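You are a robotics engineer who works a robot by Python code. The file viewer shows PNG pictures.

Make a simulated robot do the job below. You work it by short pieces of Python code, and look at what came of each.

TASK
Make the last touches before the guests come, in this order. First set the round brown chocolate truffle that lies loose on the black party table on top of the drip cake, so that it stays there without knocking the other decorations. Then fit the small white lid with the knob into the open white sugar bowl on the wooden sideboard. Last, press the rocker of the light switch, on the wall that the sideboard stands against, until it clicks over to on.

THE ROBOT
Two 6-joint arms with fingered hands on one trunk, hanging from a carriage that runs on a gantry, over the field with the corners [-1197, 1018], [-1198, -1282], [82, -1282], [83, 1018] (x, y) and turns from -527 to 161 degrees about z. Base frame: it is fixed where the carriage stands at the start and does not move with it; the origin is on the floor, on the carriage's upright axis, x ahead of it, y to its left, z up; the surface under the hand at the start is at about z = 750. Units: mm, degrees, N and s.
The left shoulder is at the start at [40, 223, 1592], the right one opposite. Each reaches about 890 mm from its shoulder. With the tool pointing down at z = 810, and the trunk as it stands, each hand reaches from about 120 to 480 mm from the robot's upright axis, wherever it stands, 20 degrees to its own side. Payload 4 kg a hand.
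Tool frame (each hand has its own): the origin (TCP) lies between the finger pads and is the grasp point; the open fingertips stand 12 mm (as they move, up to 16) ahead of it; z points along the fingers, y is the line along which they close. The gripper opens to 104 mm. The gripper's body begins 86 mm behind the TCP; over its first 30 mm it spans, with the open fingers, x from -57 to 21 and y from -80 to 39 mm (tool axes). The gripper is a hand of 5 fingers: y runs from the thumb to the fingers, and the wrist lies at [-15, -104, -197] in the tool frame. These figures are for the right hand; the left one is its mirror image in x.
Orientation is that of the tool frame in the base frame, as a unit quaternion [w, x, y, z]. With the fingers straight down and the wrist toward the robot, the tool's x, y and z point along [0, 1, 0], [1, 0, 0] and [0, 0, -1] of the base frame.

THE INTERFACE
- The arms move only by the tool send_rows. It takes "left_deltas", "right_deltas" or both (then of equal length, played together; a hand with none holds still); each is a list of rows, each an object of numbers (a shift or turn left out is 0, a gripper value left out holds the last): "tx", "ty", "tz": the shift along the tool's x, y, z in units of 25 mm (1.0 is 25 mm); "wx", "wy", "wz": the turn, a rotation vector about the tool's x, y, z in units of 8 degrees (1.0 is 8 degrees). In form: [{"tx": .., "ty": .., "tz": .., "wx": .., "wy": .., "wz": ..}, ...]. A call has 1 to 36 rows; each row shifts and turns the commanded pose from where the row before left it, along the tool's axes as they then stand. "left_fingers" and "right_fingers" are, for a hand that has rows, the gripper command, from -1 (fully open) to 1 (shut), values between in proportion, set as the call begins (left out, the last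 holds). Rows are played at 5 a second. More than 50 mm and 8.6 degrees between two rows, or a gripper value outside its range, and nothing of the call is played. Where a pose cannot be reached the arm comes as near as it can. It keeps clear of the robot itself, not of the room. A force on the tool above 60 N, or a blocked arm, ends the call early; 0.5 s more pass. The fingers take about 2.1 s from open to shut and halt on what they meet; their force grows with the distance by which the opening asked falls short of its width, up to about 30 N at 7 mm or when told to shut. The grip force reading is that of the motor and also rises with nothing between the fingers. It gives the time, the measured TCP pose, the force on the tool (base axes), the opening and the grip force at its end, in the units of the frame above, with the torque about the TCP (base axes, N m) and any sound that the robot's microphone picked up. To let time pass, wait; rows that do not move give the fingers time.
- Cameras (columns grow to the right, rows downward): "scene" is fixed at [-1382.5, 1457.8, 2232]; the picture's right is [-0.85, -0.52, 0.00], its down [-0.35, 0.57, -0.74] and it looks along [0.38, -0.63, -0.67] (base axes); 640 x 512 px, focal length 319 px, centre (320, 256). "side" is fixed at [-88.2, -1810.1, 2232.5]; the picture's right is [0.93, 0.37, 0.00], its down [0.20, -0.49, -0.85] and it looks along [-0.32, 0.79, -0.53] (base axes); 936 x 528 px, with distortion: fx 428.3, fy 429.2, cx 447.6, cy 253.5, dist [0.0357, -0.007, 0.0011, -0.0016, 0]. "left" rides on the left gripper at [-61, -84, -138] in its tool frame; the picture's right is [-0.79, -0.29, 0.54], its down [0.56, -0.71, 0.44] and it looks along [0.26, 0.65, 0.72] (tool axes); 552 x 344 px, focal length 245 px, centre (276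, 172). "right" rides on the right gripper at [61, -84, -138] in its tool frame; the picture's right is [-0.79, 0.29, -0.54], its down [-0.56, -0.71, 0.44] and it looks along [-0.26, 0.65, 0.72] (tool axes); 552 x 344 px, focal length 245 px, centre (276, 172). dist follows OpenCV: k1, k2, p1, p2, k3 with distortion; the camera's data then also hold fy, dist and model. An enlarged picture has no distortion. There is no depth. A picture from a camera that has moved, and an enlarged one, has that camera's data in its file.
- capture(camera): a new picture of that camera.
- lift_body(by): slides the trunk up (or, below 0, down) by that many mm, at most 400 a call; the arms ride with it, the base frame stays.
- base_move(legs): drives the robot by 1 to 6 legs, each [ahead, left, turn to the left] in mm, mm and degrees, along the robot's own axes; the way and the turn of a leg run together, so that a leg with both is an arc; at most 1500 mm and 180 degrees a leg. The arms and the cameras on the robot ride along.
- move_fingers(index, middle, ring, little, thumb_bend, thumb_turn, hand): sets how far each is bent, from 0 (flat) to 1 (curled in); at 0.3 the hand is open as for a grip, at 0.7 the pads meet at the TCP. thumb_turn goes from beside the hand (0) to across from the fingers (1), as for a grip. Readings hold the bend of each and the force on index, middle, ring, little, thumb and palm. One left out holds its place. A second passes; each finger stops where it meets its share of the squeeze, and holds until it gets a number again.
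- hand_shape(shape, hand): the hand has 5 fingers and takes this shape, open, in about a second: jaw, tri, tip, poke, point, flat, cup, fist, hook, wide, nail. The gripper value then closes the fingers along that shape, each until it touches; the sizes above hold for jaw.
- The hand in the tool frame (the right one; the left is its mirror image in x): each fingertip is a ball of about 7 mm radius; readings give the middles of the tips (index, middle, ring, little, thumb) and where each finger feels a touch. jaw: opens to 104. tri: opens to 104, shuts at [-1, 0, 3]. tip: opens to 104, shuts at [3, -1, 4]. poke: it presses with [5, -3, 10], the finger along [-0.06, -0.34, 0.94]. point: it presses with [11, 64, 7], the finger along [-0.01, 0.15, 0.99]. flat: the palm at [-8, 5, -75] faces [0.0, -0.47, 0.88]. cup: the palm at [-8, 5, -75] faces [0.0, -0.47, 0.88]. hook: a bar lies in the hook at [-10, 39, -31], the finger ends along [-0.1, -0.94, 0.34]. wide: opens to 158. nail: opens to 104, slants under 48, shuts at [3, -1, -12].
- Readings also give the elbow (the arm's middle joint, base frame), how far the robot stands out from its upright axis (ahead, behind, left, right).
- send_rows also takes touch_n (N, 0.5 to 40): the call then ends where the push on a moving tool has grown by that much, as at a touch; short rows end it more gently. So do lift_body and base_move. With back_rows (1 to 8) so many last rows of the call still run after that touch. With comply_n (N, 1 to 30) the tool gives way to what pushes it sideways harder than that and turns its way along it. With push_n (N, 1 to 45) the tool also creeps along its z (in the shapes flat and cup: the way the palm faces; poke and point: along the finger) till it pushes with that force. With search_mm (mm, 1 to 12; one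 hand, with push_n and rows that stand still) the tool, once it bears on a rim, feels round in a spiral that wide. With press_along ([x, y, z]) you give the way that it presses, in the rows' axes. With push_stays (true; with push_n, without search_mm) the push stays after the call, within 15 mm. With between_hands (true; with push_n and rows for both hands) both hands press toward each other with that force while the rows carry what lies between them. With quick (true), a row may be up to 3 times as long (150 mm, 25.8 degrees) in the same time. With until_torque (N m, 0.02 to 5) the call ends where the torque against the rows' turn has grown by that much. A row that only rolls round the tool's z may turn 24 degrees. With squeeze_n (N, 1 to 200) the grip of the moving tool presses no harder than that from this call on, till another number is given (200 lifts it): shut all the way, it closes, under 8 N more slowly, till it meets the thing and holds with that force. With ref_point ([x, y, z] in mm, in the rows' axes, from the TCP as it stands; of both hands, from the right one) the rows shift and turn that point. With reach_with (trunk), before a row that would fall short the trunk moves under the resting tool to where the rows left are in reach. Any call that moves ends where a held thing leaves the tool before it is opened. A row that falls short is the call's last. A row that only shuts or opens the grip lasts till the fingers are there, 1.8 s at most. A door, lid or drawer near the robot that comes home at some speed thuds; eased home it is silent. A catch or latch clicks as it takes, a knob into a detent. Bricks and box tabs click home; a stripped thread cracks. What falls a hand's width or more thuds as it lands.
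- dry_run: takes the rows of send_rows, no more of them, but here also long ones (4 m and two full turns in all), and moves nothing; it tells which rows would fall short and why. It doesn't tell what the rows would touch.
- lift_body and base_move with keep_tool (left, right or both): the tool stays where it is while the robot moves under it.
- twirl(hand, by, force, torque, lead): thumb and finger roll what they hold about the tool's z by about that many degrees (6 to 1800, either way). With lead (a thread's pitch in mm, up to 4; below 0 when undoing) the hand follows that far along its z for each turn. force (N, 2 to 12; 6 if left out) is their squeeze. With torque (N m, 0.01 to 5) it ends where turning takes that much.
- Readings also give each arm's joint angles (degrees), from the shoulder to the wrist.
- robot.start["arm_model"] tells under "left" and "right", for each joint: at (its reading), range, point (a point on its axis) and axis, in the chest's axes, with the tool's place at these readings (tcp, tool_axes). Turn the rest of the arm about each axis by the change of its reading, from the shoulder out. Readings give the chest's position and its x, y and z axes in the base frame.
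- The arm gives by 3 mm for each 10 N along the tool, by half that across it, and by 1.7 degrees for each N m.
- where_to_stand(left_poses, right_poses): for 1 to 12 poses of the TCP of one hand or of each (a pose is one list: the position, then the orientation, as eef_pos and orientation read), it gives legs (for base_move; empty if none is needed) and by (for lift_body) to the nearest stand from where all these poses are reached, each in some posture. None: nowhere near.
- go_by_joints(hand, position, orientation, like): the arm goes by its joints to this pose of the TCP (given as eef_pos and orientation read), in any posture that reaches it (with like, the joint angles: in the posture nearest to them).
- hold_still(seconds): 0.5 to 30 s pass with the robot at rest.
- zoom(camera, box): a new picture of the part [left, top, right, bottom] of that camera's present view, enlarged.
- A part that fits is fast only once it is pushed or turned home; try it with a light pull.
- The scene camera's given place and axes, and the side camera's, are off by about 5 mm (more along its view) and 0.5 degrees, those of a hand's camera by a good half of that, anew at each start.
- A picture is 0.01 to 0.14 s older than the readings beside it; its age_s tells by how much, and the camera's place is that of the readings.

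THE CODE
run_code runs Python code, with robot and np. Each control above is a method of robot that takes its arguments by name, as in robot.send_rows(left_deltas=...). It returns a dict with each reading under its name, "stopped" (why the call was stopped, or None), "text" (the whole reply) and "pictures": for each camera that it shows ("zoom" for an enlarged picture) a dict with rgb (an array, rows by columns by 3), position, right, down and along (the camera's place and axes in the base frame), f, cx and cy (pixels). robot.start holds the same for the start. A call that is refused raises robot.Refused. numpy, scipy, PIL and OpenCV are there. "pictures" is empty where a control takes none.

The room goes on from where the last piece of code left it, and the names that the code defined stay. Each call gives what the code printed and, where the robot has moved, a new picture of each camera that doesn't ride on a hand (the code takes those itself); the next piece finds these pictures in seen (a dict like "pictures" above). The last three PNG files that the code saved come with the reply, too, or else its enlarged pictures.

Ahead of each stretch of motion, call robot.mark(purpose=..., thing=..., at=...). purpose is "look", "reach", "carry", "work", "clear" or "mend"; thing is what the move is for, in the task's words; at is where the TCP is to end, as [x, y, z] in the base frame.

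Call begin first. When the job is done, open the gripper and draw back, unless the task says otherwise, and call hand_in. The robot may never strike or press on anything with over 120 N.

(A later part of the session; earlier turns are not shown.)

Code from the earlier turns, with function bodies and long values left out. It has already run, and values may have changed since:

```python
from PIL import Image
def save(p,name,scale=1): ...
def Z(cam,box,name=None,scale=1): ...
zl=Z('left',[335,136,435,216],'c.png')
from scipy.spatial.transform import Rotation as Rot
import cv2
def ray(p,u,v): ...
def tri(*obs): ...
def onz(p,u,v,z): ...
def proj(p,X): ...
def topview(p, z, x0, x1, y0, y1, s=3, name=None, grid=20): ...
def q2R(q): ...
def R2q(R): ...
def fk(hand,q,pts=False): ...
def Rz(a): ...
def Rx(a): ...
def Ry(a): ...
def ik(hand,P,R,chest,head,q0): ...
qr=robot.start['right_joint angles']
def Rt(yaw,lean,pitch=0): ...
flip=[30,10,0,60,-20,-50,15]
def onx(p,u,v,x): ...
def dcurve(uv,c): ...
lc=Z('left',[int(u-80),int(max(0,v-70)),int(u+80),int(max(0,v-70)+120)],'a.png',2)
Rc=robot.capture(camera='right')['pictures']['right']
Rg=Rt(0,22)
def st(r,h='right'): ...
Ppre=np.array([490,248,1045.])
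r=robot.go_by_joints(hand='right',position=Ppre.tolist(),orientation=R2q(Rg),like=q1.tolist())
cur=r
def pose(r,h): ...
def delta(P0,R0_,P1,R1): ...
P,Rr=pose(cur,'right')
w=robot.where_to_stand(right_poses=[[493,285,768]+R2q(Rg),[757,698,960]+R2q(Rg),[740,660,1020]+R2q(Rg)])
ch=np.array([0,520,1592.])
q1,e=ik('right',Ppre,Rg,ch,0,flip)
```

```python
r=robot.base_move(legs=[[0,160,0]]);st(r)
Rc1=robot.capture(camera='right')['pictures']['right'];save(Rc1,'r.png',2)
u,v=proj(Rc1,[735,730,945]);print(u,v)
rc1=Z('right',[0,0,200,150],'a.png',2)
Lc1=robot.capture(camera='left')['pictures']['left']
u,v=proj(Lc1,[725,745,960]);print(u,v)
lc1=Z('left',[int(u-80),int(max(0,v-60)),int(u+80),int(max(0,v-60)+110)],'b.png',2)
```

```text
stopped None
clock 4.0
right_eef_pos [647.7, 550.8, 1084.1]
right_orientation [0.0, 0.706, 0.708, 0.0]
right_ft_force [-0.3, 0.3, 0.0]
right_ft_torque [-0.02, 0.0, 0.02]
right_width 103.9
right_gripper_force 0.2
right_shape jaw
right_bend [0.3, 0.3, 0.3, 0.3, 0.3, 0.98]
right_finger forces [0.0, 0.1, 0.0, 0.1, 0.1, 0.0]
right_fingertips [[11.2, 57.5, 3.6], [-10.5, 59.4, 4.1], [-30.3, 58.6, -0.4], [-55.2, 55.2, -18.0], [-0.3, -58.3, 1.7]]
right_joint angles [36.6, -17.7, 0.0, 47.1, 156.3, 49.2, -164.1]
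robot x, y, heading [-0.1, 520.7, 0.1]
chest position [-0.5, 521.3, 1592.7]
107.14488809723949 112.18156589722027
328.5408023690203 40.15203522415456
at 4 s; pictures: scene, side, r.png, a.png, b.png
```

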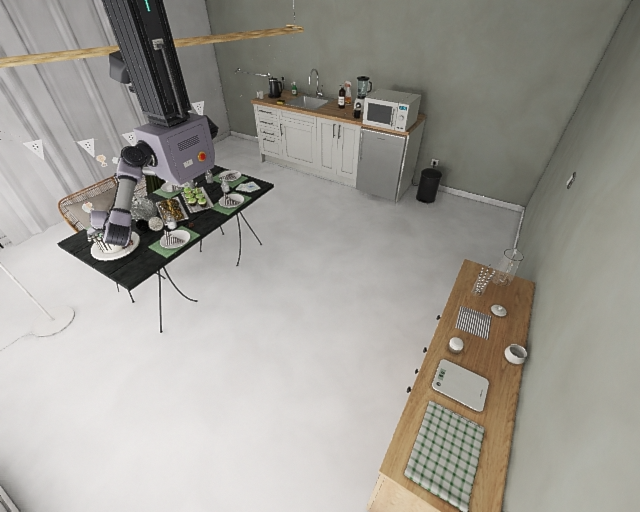

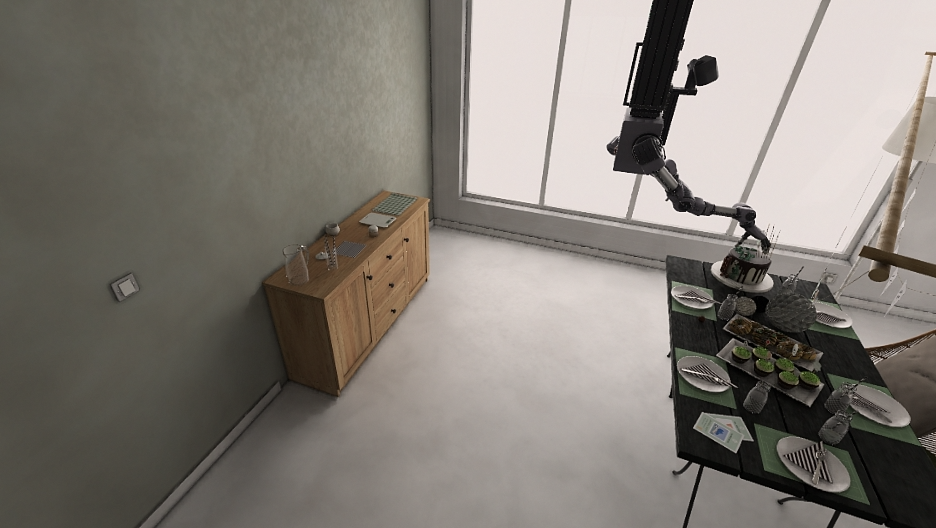

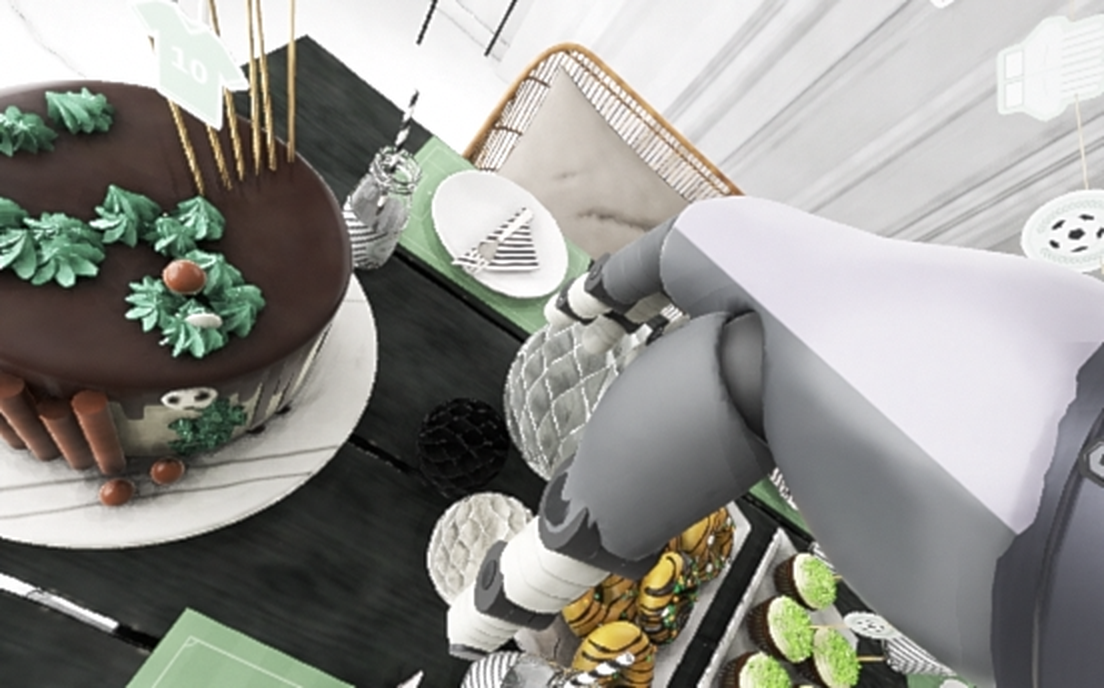

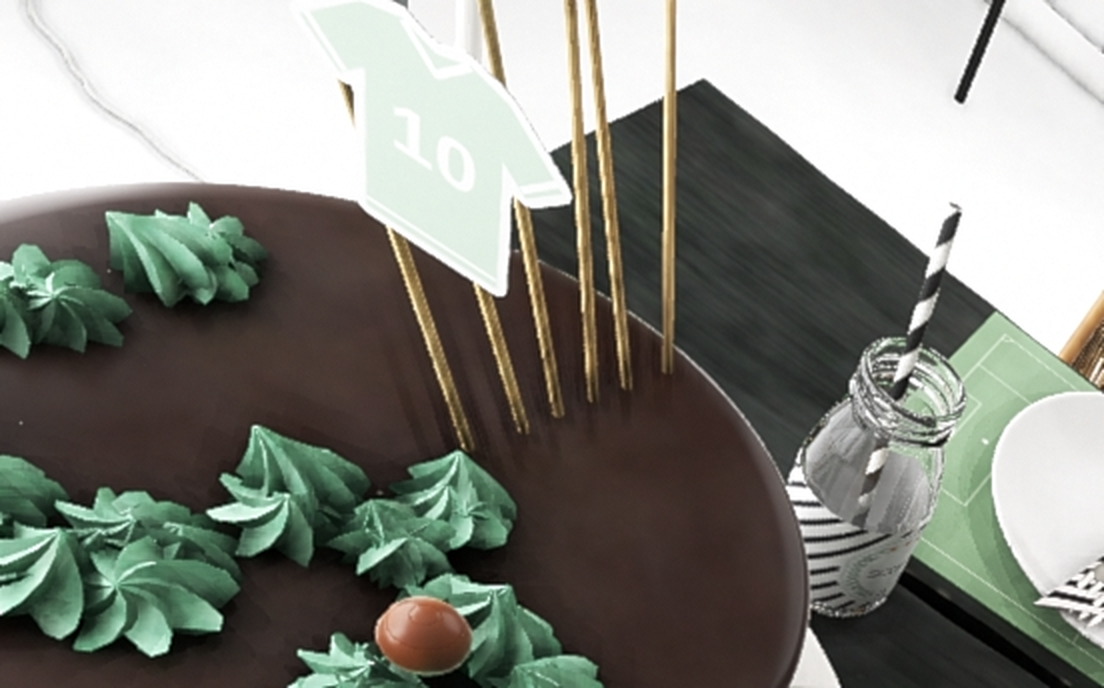

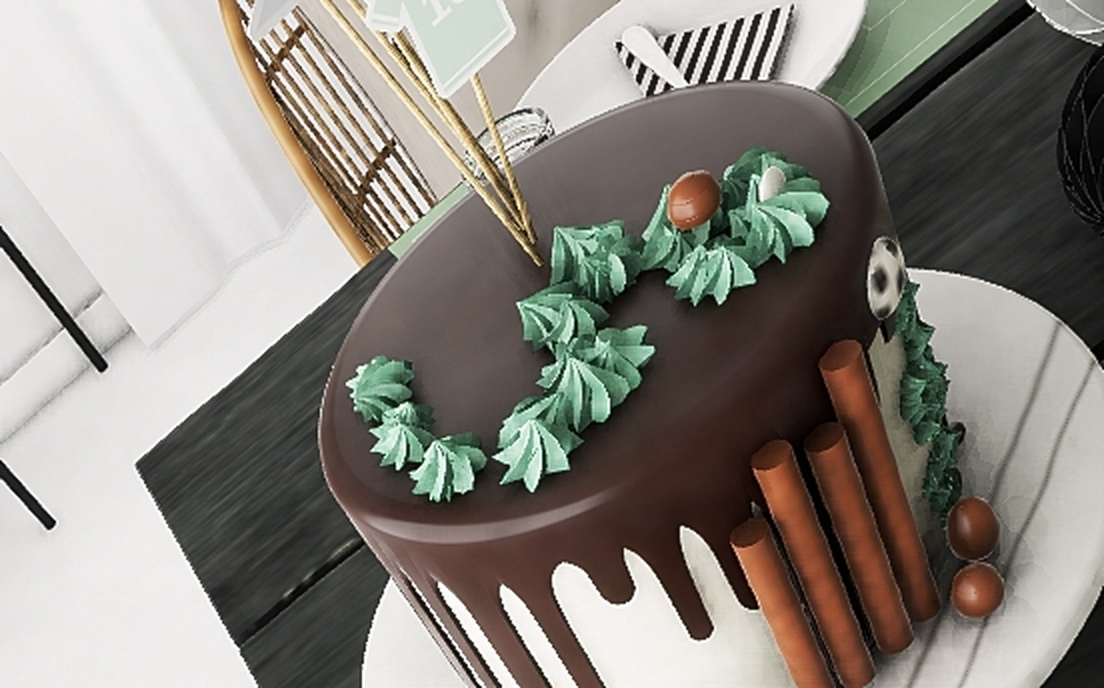

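```python
print('ball',tri((rc1,423/2,635/2),(lc1,694/2,200/2),(lc,647/2,372/2)))
print('skewer1 base',tri((rc1,470/2,452/2),(lc1,541/2,265/2)))
print('skewer6 base',tri((rc1,668/2,374/2),(lc,543/2,305/2)),'sk2',tri((rc1,523/2,433/2),(lc,556/2,366/2)))
print('rosette apex',tri((rc1,459/2,451/2),(lc1,555/2,227/2),(lc,560/2,370/2)),tri((rc1,254/2,426/2),(lc1,517/2,303/2),(lc,521/2,442/2)))
print('shirt corners',tri((rc1,502/2,295/2),(lc,490/2,238/2),(lc1,517/2,35/2)),tri((rc1,360/2,203/2),(lc,433/2,284/2),(lc1,443/2,97/2)),'sleeve',tri((rc1,570/2,203/2),(lc,458/2,145/2)),tri((rc1,525/2,207/2),(lc,456/2,177/2)))
r=robot.go_by_joints(hand='right',position=Ppre.tolist(),orientation=R2q(Rg),like=q1.tolist())
st(r)
if r['stopped'] is None and np.linalg.norm(np.array(r['right_eef_pos'])-Ppre)<10:
    r=robot.hand_shape(shape='tri',hand='right')
    r=robot.lift_body(by=-165)
    print(r['text'])
Rc=robot.capture(camera='right')['pictures']['right'];save(Rc,'r.png',2)
print(proj(Rc,[493,285,765]))
```

```text
ball (array([687.6, 708.9, 966.1]), [1.0, 1.0, 1.9])
skewer1 base (array([748.1, 745.8, 944.4]), [0.7, 0.7])
skewer6 base (array([802.9, 729.8, 949.6]), [0.4, 0.4]) sk2 (array([756.3, 737.9, 951. ]), [0.6, 0.6])
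rosette apex (array([735.5, 737.9, 960.6]), [1.1, 1.6, 2.5]) (array([710.7, 764.4, 962.5]), [0.8, 1.5, 2.1])
shirt corners (array([ 729.1,  726.4, 1023.8]), [0.8, 1.9, 1.1]) (array([ 727.5,  752.9, 1025. ]), [1.0, 2.4, 1.8]) sleeve (array([ 725.2,  713.8, 1058.5]), [0.6, 0.6]) (array([ 724.8,  721. , 1051.3]), [0.8, 0.8])
stopped None
clock 7.8
right_eef_pos [489.7, 248.2, 1045.7]
right_orientation [-0.134, 0.696, 0.693, 0.133]
right_ft_force [-0.6, -0.2, -0.5]
right_ft_torque [-0.03, -0.01, 0.01]
right_width 104.1
right_gripper_force 0.1
right_shape jaw
right_bend [0.3, 0.3, 0.3, 0.3, 0.3, 0.98]
right_finger forces [0.0, 0.0, 0.2, 0.1, 0.0, 0.0]
right_fingertips [[11.2, 57.5, 3.6], [-10.5, 59.4, 4.1], [-30.3, 58.6, -0.4], [-55.2, 55.2, -18.0], [-0.3, -58.3, 1.7]]
right_joint angles [0.5, 12.8, 0.0, 92.8, 33.1, -55.7, 2.7]
robot x, y, heading [-2.2, 520.7, 0.1]
chest position [0.4, 521.9, 1592.0]
clock: 11.3
left_eef_pos: [312.7, 912.3, 966.1]
left_orientation: [0.0, 0.707, 0.708, 0.0]
left_ft_force: [0.8, 0.0, -1.0]
left_ft_torque: [0.0, -0.01, 0.01]
left_width: 103.8
left_gripper_force: 0.2
left_shape: jaw
left_bend: [0.3, 0.3, 0.3, 0.3, 0.3, 0.98]
left_finger forces: [0.1, 0.0, 0.1, 0.0, 0.0, 0.1]
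left_fingertips: [[-10.7, 57.8, 3.1], [9.4, 58.9, 4.1], [31.2, 59.1, -0.2], [55.0, 54.4, -17.6], [-0.3, -59.0, 2.7]]
left_joint angles: [-41.2, 47.0, 0.0, 127.1, 12.0, -45.8, 38.0]
left_elbow: [-93.6, 996.1, 1232.6]
right_eef_pos: [489.7, 248.2, 880.2]
right_orientation: [-0.134, 0.695, 0.694, 0.133]
right_ft_force: [1.2, 0.4, 0.0]
right_ft_torque: [0.0, 0.0, -0.01]
right_width: 103.8
right_gripper_force: 0.2
right_shape: tri
right_bend: [0.3, 0.3, 0.95, 0.96, 0.3, 0.98]
right_finger forces: [0.0, 0.1, 0.0, 0.1, 0.1, 0.1]
right_fingertips: [[11.2, 57.5, 3.6], [-10.5, 59.4, 4.1], [-26.0, -7.0, -55.6], [-42.4, -9.7, -60.6], [-0.5, -59.7, 1.8]]
right_joint angles: [0.5, 12.9, 0.0, 92.6, 33.3, -55.6, 2.5]
right_elbow: [70.8, 222.0, 1090.8]
trunk travel left (down, up): [-600.0, 200.0]
robot x, y, heading: [-2.2, 520.7, 0.1]
stands out: [566.0, 166.0, 555.0, 411.0]
chest position: [-0.7, 522.4, 1428.5]
chest axes: [[1.0, 0.0029, 0.0], [-0.0029, 1.0, -0.0001], [0.0, 0.0001, 1.0]]
[220.23308151 255.87983749]
at 11 s; pictures: scene, side, r.png
```

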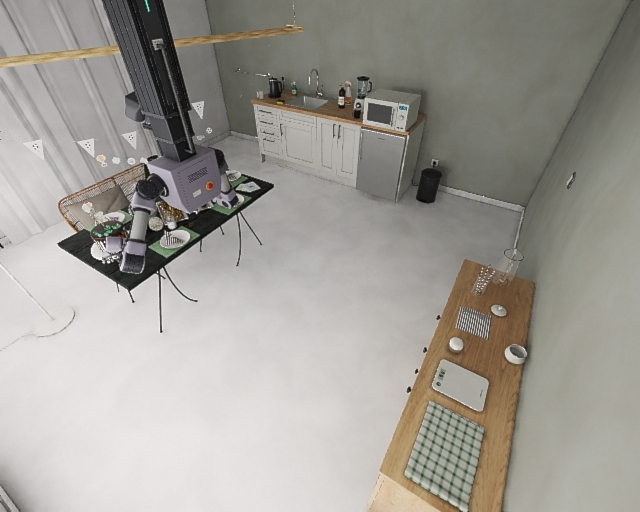

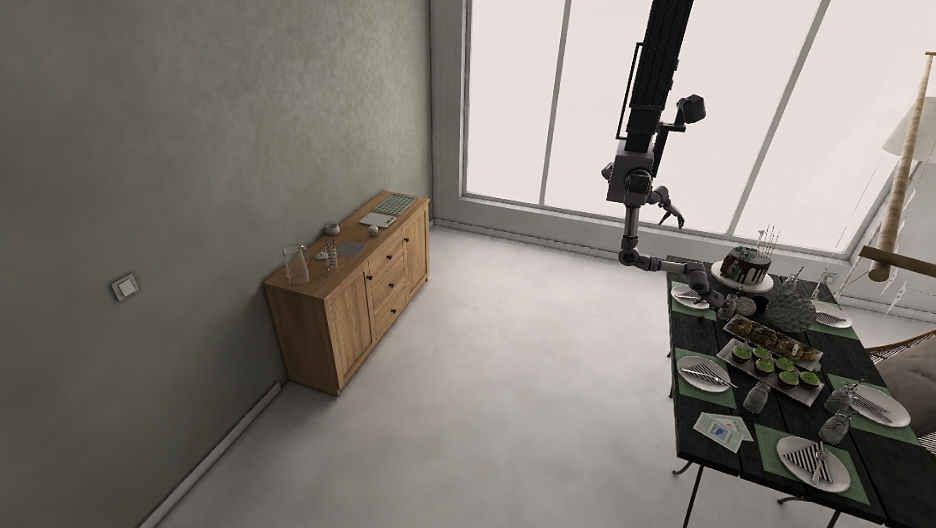

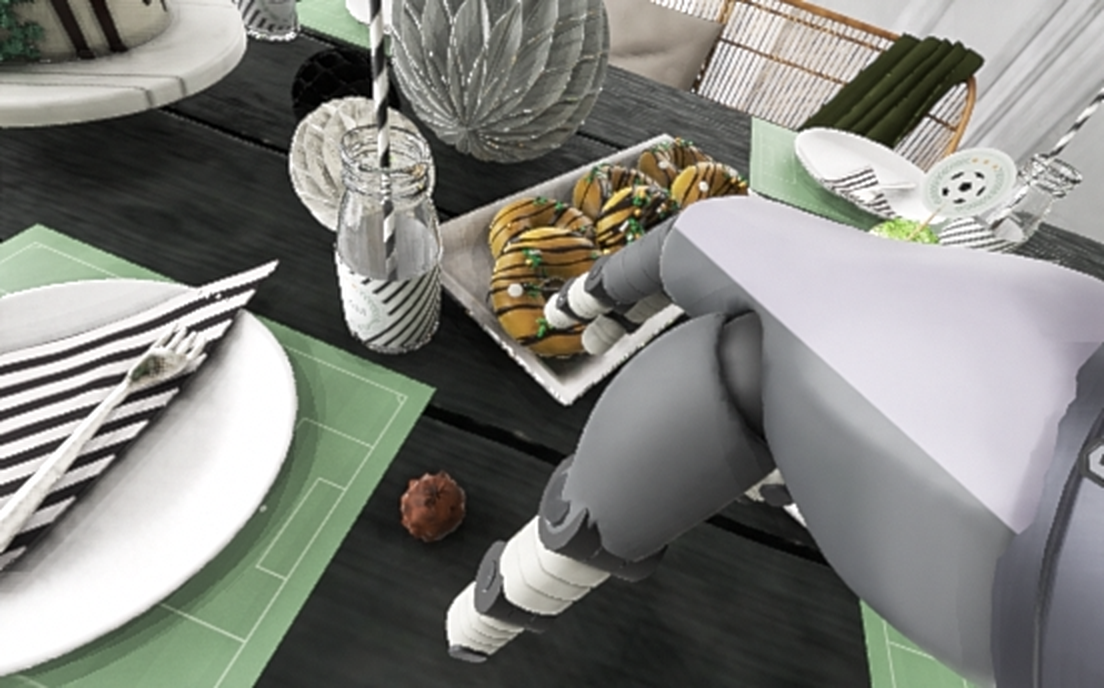

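```python
rt=Z('right',[186,233,246,273],'a.png',2)
def blob(p,thr=18):
    im=p['rgb'].astype(int);m=((im[...,0]-im[...,1])>thr*0.35).astype(np.uint8)
    m=cv2.morphologyEx(m,cv2.MORPH_CLOSE,np.ones((9,9)));m=cv2.morphologyEx(m,cv2.MORPH_OPEN,np.ones((5,5)))
    n,l,s,c=cv2.connectedComponentsWithStats(m)
    k=1+np.argmin([np.linalg.norm(c[i]-np.array(m.shape[::-1])/2)+(1e3 if s[i,4]<500 else 0) for i in range(1,n)])
    return c[k]+.5,s[k]
c1,s1=blob(rt);c2,s2=blob(zl);print(c1,s1,c2,s2)
X,res=tri((rt,*c1),(zl,*c2));print(X,res)
for p,s in((rt,s1),(zl,s2)):
    d=(X-p['position']);dep=d@p['along'];co=dep/np.linalg.norm(d)
    print('dia',2*np.sqrt(s[4]*co/np.pi)*dep/p['f'])
print('mat corner',tri((Rc,436/2,387/2),(zl,148,122)), onz(Rc,436/2,387/2,750),onz(zl,148,122,750))
print('tray corner',tri((Rc,566/2,404/2),(robot.start['pictures']['left'],764/2,272/2)))
print(onz(rt,*c1,765),onz(rt,*c1,767))
```

```text
[280.41560535 176.04354345] [  143    20   275   305 62030] [275.42207473 173.50712881] [ 236  139   75   71 4068]
[487.7 286.7 779.2] [1.7, 1.7]
dia 31.572745535782335
dia 33.04860014486533
mat corner (array([559.4, 319.4, 767.9]), [1.8, 1.8]) [572.1 324.5 750. ] [569.  318.8 750. ]
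tray corner (array([554.3, 242.4, 809.7]), [1.1, 1.1])
[493.9 289.7 765. ] [493.2 289.4 767. ]
at 11 s; pictures: a.png
```

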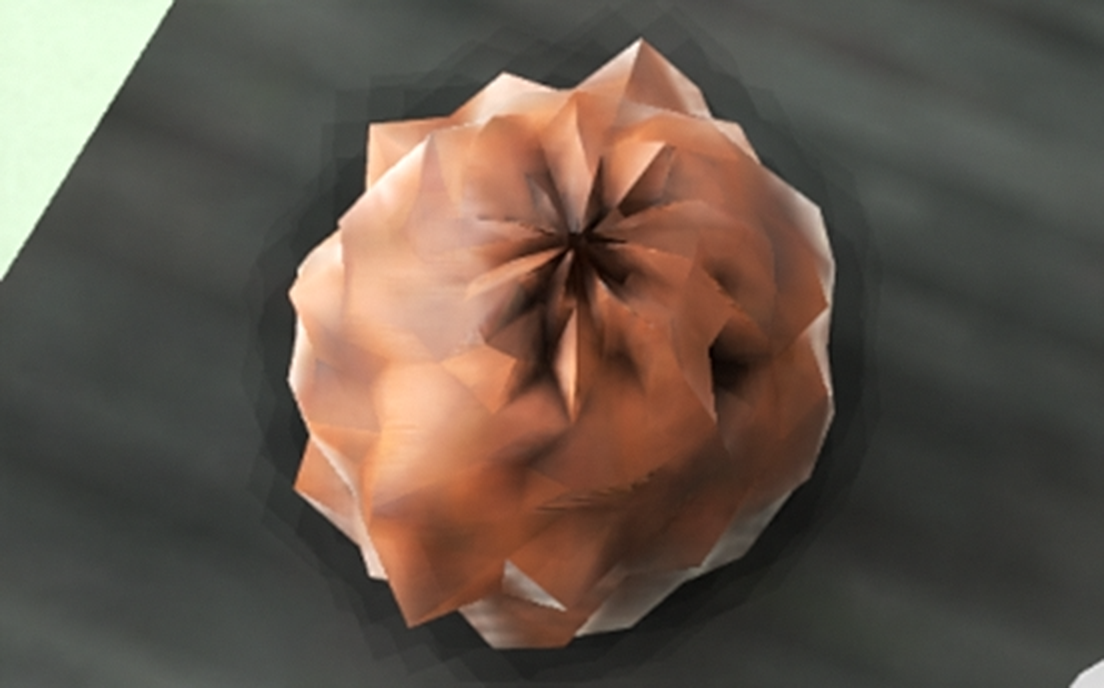

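```python
from scipy.spatial.transform import Slerp
from scipy.interpolate import CubicSpline, PchipInterpolator
def path(P0,R0_,wps,step=30,rstep=6,n=None,ease=True):
    Ps=[np.array(P0,float)]+[np.array(w[0],float) for w in wps];Rs=[R0_]+[w[1] for w in wps]
    seg=[max(np.linalg.norm(Ps[i+1]-Ps[i])/step,np.degrees(Rot.from_matrix(Rs[i].T@Rs[i+1]).magnitude())/rstep,1e-3) for i in range(len(wps))]
    T=np.r_[0,np.cumsum(seg)]
    f=PchipInterpolator(T,np.array(Ps)) if len(wps)>1 else (lambda t:Ps[0]+(Ps[1]-Ps[0])*t/T[-1])
    sl_=Slerp(T,Rot.from_matrix(np.array(Rs)))
    if n is None: n=max(1,int(np.ceil(T[-1]))+(2 if ease and T[-1]>1.5 else 0))
    w=np.ones(n)
    if ease and n>=4: w[0]=.5;w[-1]=.35;w[-2]=.75
    ts=np.minimum(np.cumsum(w)/w.sum()*T[-1],T[-1])
    rows=[];Pp,Rp_=Ps[0],Rs[0];poses=[]
    for t in ts:
        Pn=f(t);Rn=sl_(t).as_matrix();rows.append(delta(Pp,Rp_,Pn,Rn));Pp,Rp_=Pn,Rn;poses.append((Pn,Rn))
    return rows,poses
def gv(w): return float(1-2*w/104)
Ctr=np.array([493.5,289.3,765.5])
Pg=Ctr-Rg@np.array([-1,0,6.])
P,Rr=pose(r,'right')
rows,ps=path(P,Rr,[(Pg-Rg[:,2]*35,Rg)],step=22)
print(len(rows),robot.dry_run(right_deltas=rows)['text'])
r=robot.send_rows(right_deltas=rows,right_fingers=gv(56));st(r)
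Rc2=robot.capture(camera='right')['pictures']['right'];save(Rc2,'r.png',2)
u,v=proj(Rc2,Ctr);print(u,v)
rt2=Z('right',[int(u-45),int(v-30),int(u+45),int(v+30)],'a.png',2)
c3,s3=blob(rt2);print(c3,s3,tri((rt,*c1),(rt2,*c3)),onz(rt2,*c3,765))
```

```text
6 every row is in reach
right fingertips at the last pose, as now bent (base frame): [[552.0, 286.0, 805.0], [553.0, 267.0, 796.0], [487.0, 230.0, 845.0], [484.0, 213.0, 844.0], [434.0, 276.0, 802.0]]
stopped None
clock 12.9
right_eef_pos [494.2, 275.1, 803.2]
right_orientation [-0.133, 0.694, 0.694, 0.137]
right_ft_force [0.0, 0.6, -1.1]
right_ft_torque [-0.01, 0.01, -0.01]
right_width 52.6
right_gripper_force 0.1
right_shape tri
right_bend [0.49, 0.5, 0.95, 0.97, 0.49, 1.0]
right_finger forces [0.0, 0.1, 0.0, 0.0, 0.1, 0.0]
right_fingertips [[9.0, 34.1, 4.5], [-10.7, 32.4, 4.3], [-25.9, -7.4, -56.3], [-42.0, -9.6, -61.8], [0.2, -33.0, 2.8]]
right_joint angles [4.3, 7.4, 0.0, 75.8, 34.5, -44.5, -7.4]
robot x, y, heading [-2.2, 520.7, 0.1]
chest position [-0.7, 522.4, 1428.5]
+ right joints allow a turn about the tool's z of [130.0, -60.0]
248.13696566986746 236.71841380706343
[279.75318557 167.57650043] [  164    42   237   248 42771] (array([491.5, 288.9, 772.4]), [0.2, 0.2]) [495.1 289.4 765. ]
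at 13 s; pictures: scene, side, r.png, a.png
```

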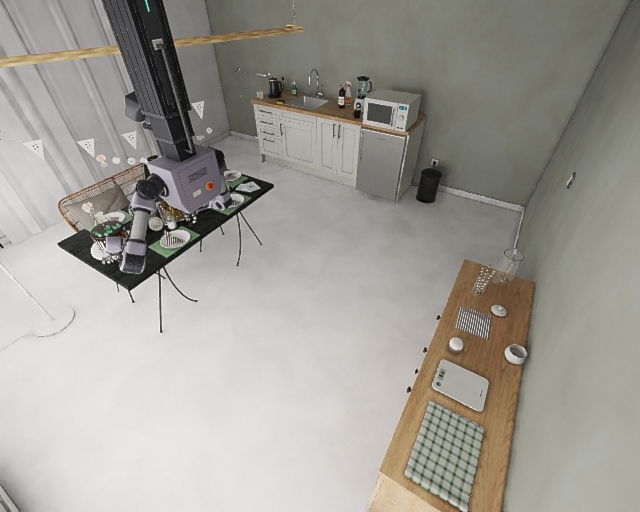

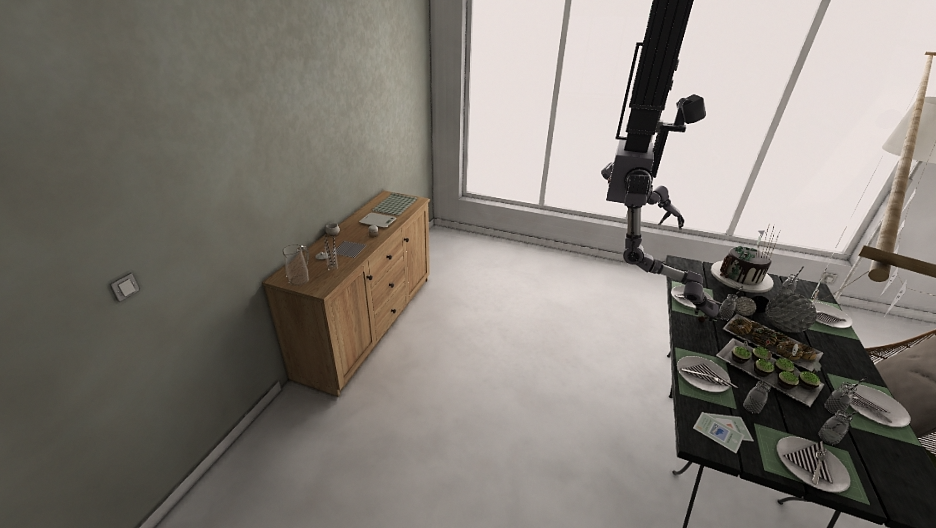

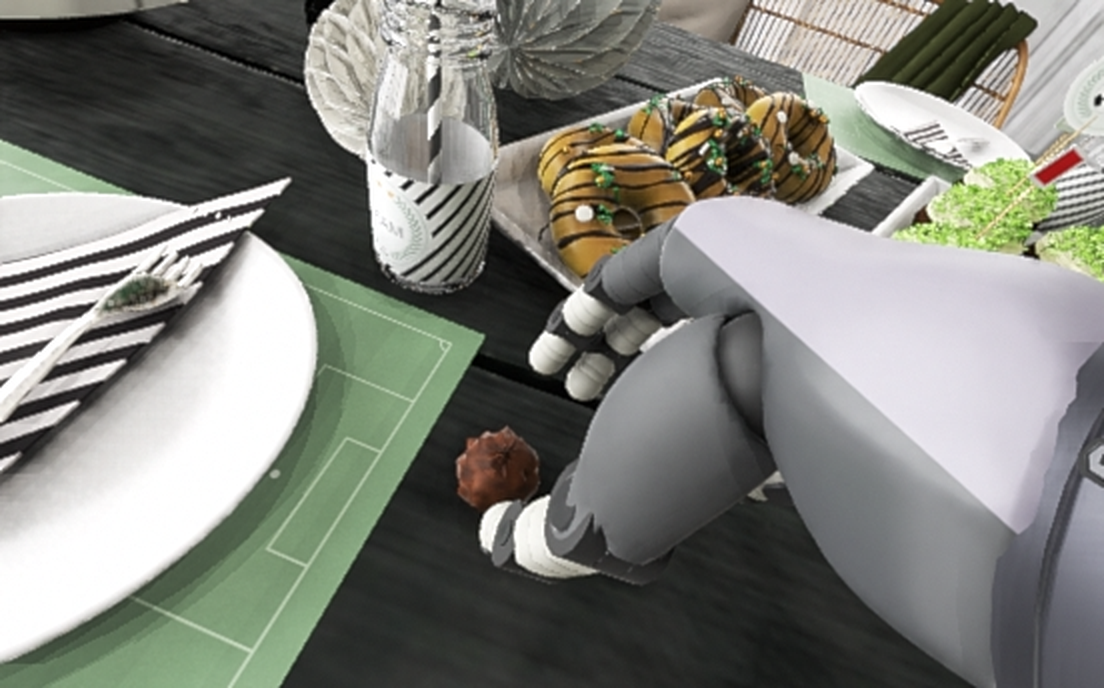

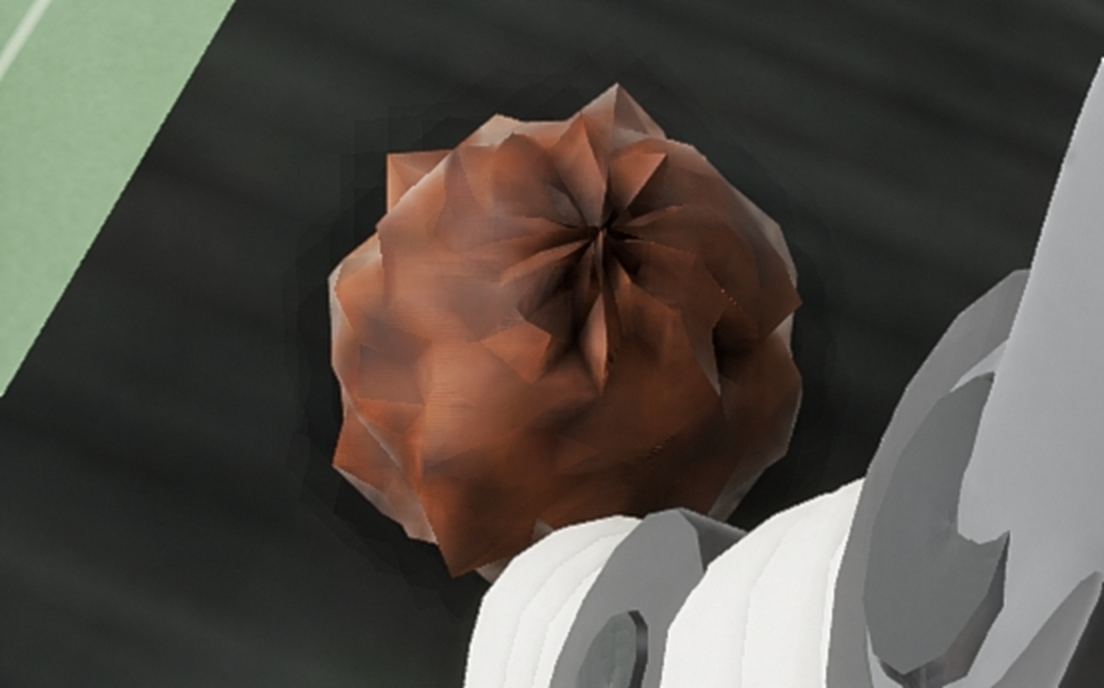

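```python
for a,b in [((575,240),(600,230)),((641,38),(617,83)),((410,627),(453,577)),((370,124),(388,154)),((294,488),(333,465))]:
    print(tri((rt,a[0]/2,a[1]/2),(rt2,b[0]/2,b[1]/2)))
print('mat',tri((Rc,436/2,387/2),(Rc2,485/2,336/2)))
zq=Z('scene',[170,205,212,239],'a.png',1.5); zq2=Z('side',[680,295,730,330],'b.png')
print(proj(zq,Ctr)*1.5,proj(zq2,Ctr))
```

```text
(array([492.4, 288.6, 787.7]), [0.2, 0.2])
(array([510.2, 292.1, 775.1]), [0.2, 0.2])
(array([473.8, 289.6, 772.3]), [0.2, 0.2])
(array([500.1, 305.4, 771.9]), [0.3, 0.3])
(array([480.5, 300.5, 765.2]), [0.2, 0.2])
mat (array([573.9, 324.8, 746.6]), [0.5, 0.5])
[466.10286234 437.83560048] [429.10006311 340.31026843]
at 13 s; pictures: a.png, b.png
```

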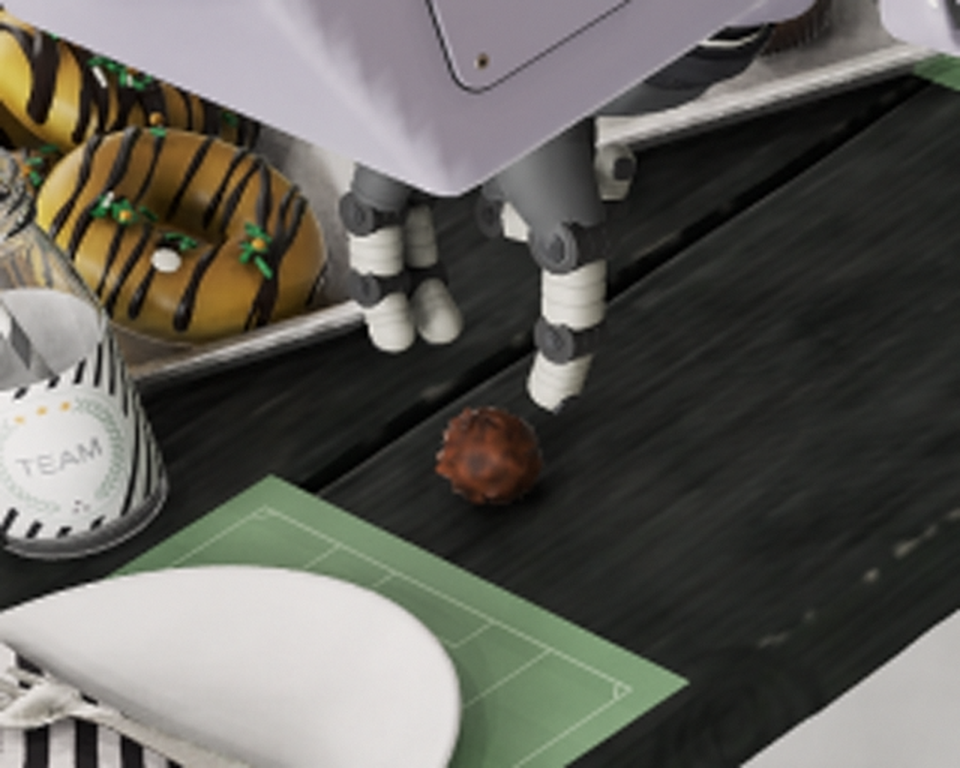

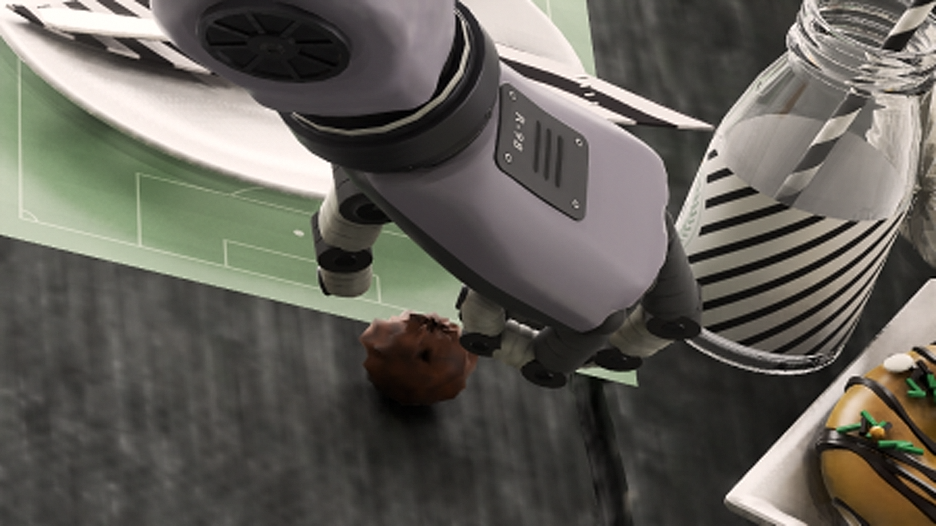

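```python
P,Rr=pose(r,'right');tips=np.array(r['right_fingertips'])@Rr.T+P
print(tips.round(1))
for i,uv in ((0,(391,330)),(1,(439,320)),(4,(553,387))):
    print(i,proj(zq,tips[i])*1.5,np.array(uv)-proj(zq,tips[i])*1.5)
print(proj(zq2,tips[4]),proj(zq2,tips[0]),proj(zq2,tips[1]))
b=np.mean([np.array(uv)-proj(zq,tips[i])*1.5 for i,uv in ((0,(391,330)),(1,(439,320)),(4,(553,387)))],0)
uv=(np.array([490,456])-b)/1.5
print(tri((zq,*uv),(rt,*c1),(rt2,284,172)))
```

```text
[[528.3 285.1 802.6]
 [526.6 266.8 795.4]
 [486.5 230.  845.6]
 [484.3 213.  844.7]
 [461.2 276.4 800.5]]
0 [374.04883329 311.12789388] [16.95116671 18.87210612]
1 [425.65591512 302.9896904 ] [13.34408488 17.0103096 ]
4 [534.52727485 364.0748593 ] [18.47272515 22.9251407 ]
[359.65186515 261.83843974] [577.46708429 288.90807858] [570.98090854 336.48189851]
(array([493.1, 288.5, 766.2]), [1.7, 1.1, 0.9])
at 13 s; pictures: none, as the robot has not moved
```

```python
Ctr=np.array([493,288.7,767.5]);Pg=Ctr-Rg@np.array([-0.5,0,3.5])
rows,ps=path(P,Rr,[(Pg,Rg)],step=12,n=4)
r=robot.send_rows(right_deltas=rows,touch_n=5);st(r)
if r['stopped'] is None:
    r=robot.send_rows(right_deltas=[{}],right_fingers=1,squeeze_n=6);st(r)
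Rc3=robot.capture(camera='right')['pictures']['right'];save(Rc3,'r.png',2)
rt3=Z('right',[215,160,335,260],'a.png',2)
```

```text
stopped None
clock 14.8
right_eef_pos [492.9, 288.3, 771.7]
right_orientation [-0.136, 0.694, 0.694, 0.135]
right_ft_force [0.0, -0.1, 0.2]
right_ft_torque [-0.03, -0.02, 0.03]
right_width 55.3
right_gripper_force 0.0
right_shape tri
right_bend [0.48, 0.48, 0.95, 0.96, 0.49, 1.0]
right_finger forces [0.1, 0.0, 0.0, 0.1, 0.0, 0.0]
right_fingertips [[8.5, 34.8, 4.2], [-9.8, 35.1, 4.2], [-26.3, -6.3, -54.8], [-41.6, -10.2, -61.6], [-0.3, -35.9, 2.9]]
right_joint angles [6.4, 5.3, 0.0, 67.9, 35.3, -39.9, -11.6]
robot x, y, heading [-2.2, 520.7, 0.1]
chest position [-0.7, 522.4, 1428.5]
+ right joints allow a turn about the tool's z of [120.0, -50.0]
stopped None
clock 16.5
right_eef_pos [492.9, 288.3, 771.7]
right_orientation [-0.136, 0.694, 0.694, 0.135]
right_ft_force [0.2, 0.3, -0.2]
right_ft_torque [0.0, -0.06, 0.01]
right_width 23.1
right_gripper_force 6.1
right_shape tri
right_bend [0.63, 0.62, 0.96, 0.97, 0.6, 1.0]
right_finger forces [1.9, 2.7, 0.0, 0.0, 4.7, 0.0]
right_fingertips [[7.2, 16.2, 4.7], [-9.9, 17.5, 4.0], [-26.5, -7.6, -57.4], [-41.7, -10.3, -63.4], [0.2, -21.1, 2.6]]
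right_joint angles [6.4, 5.3, 0.0, 67.9, 35.3, -39.9, -11.5]
robot x, y, heading [-2.2, 520.7, 0.1]
chest position [-0.7, 522.5, 1428.5]
+ left_mean force [0.15, 0.03, -0.23]
+ right_mean force [0.06, 0.05, 0.03]
+ right_touch [[2.7, 12.1, 2.7], [-9.8, 12.7, 4.6], None, None, [0.5, -15.6, 2.9]]
+ right joints allow a turn about the tool's z of [120.0, -50.0]
at 16 s; pictures: scene, side, r.png, a.png
```

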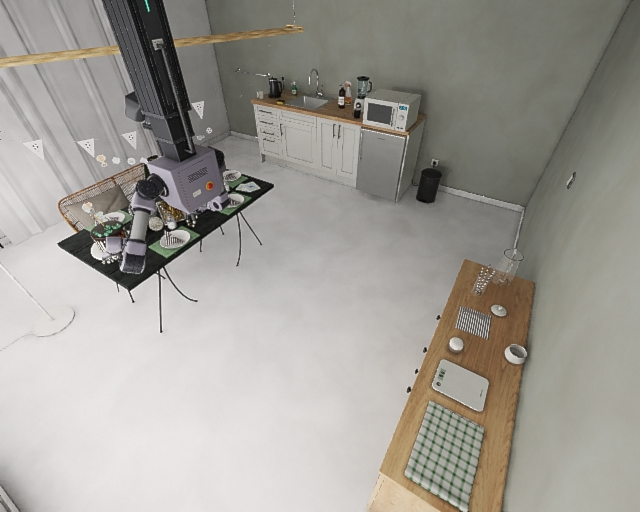

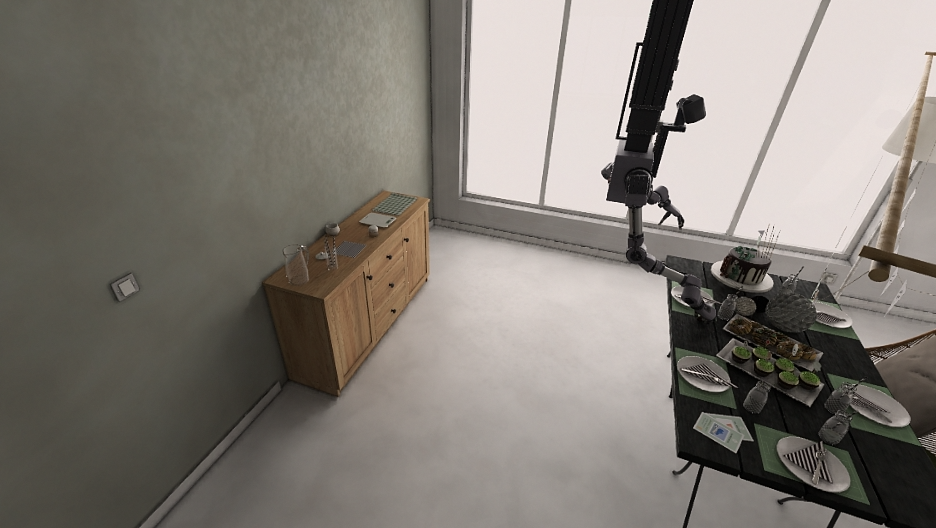

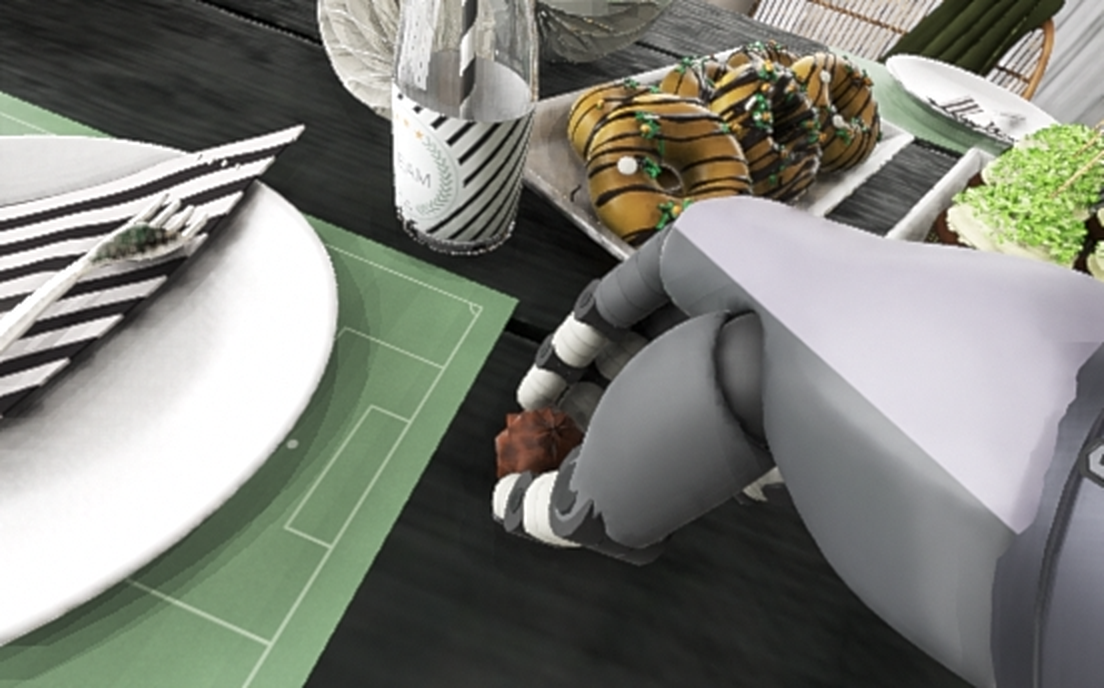

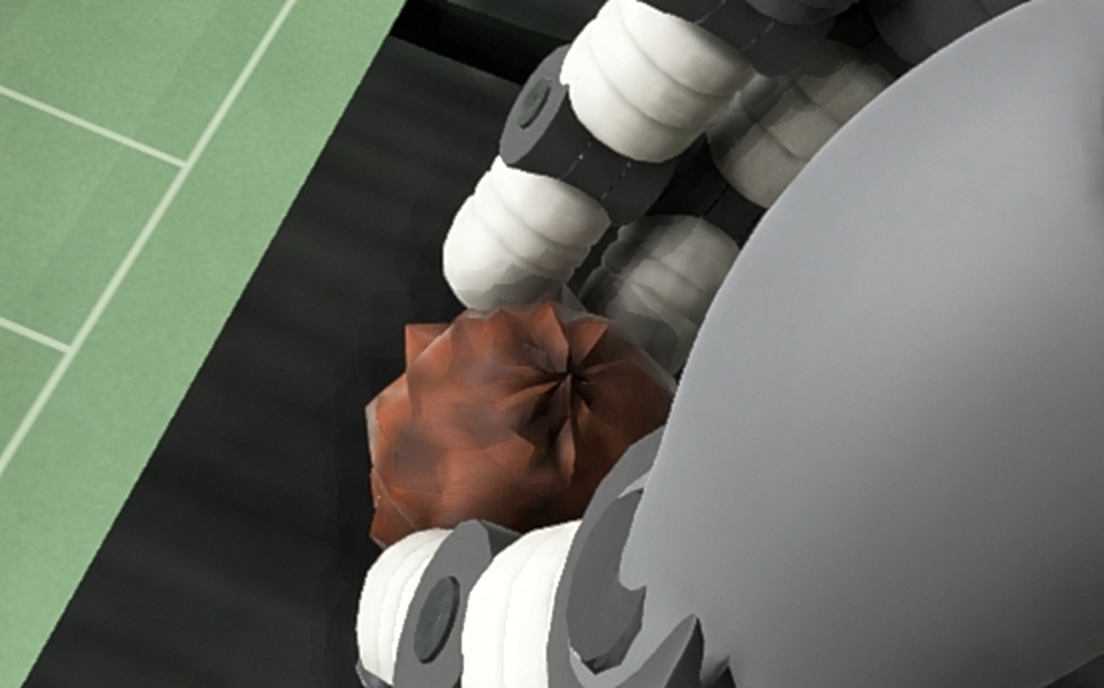

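```python
Pgrasp,Rgrasp=pose(r,'right')
print('mat',tri((Rc,436/2,387/2),(Rc3,518/2,299/2),(Rc2,485/2,336/2)))
a=topview(Rc1,947,610,840,630,860,3.2); b=topview(lc1,947,610,840,630,860,3.2)
Image.fromarray(np.hstack([a,b])).save('a.png')
Lc2=robot.capture(camera='left')['pictures']['left'];save(Lc2,'l.png',2)
```

```text
mat (array([573.2, 324.3, 747.5]), [0.8, 0.5, 0.3])
at 16 s; pictures: a.png, l.png
```

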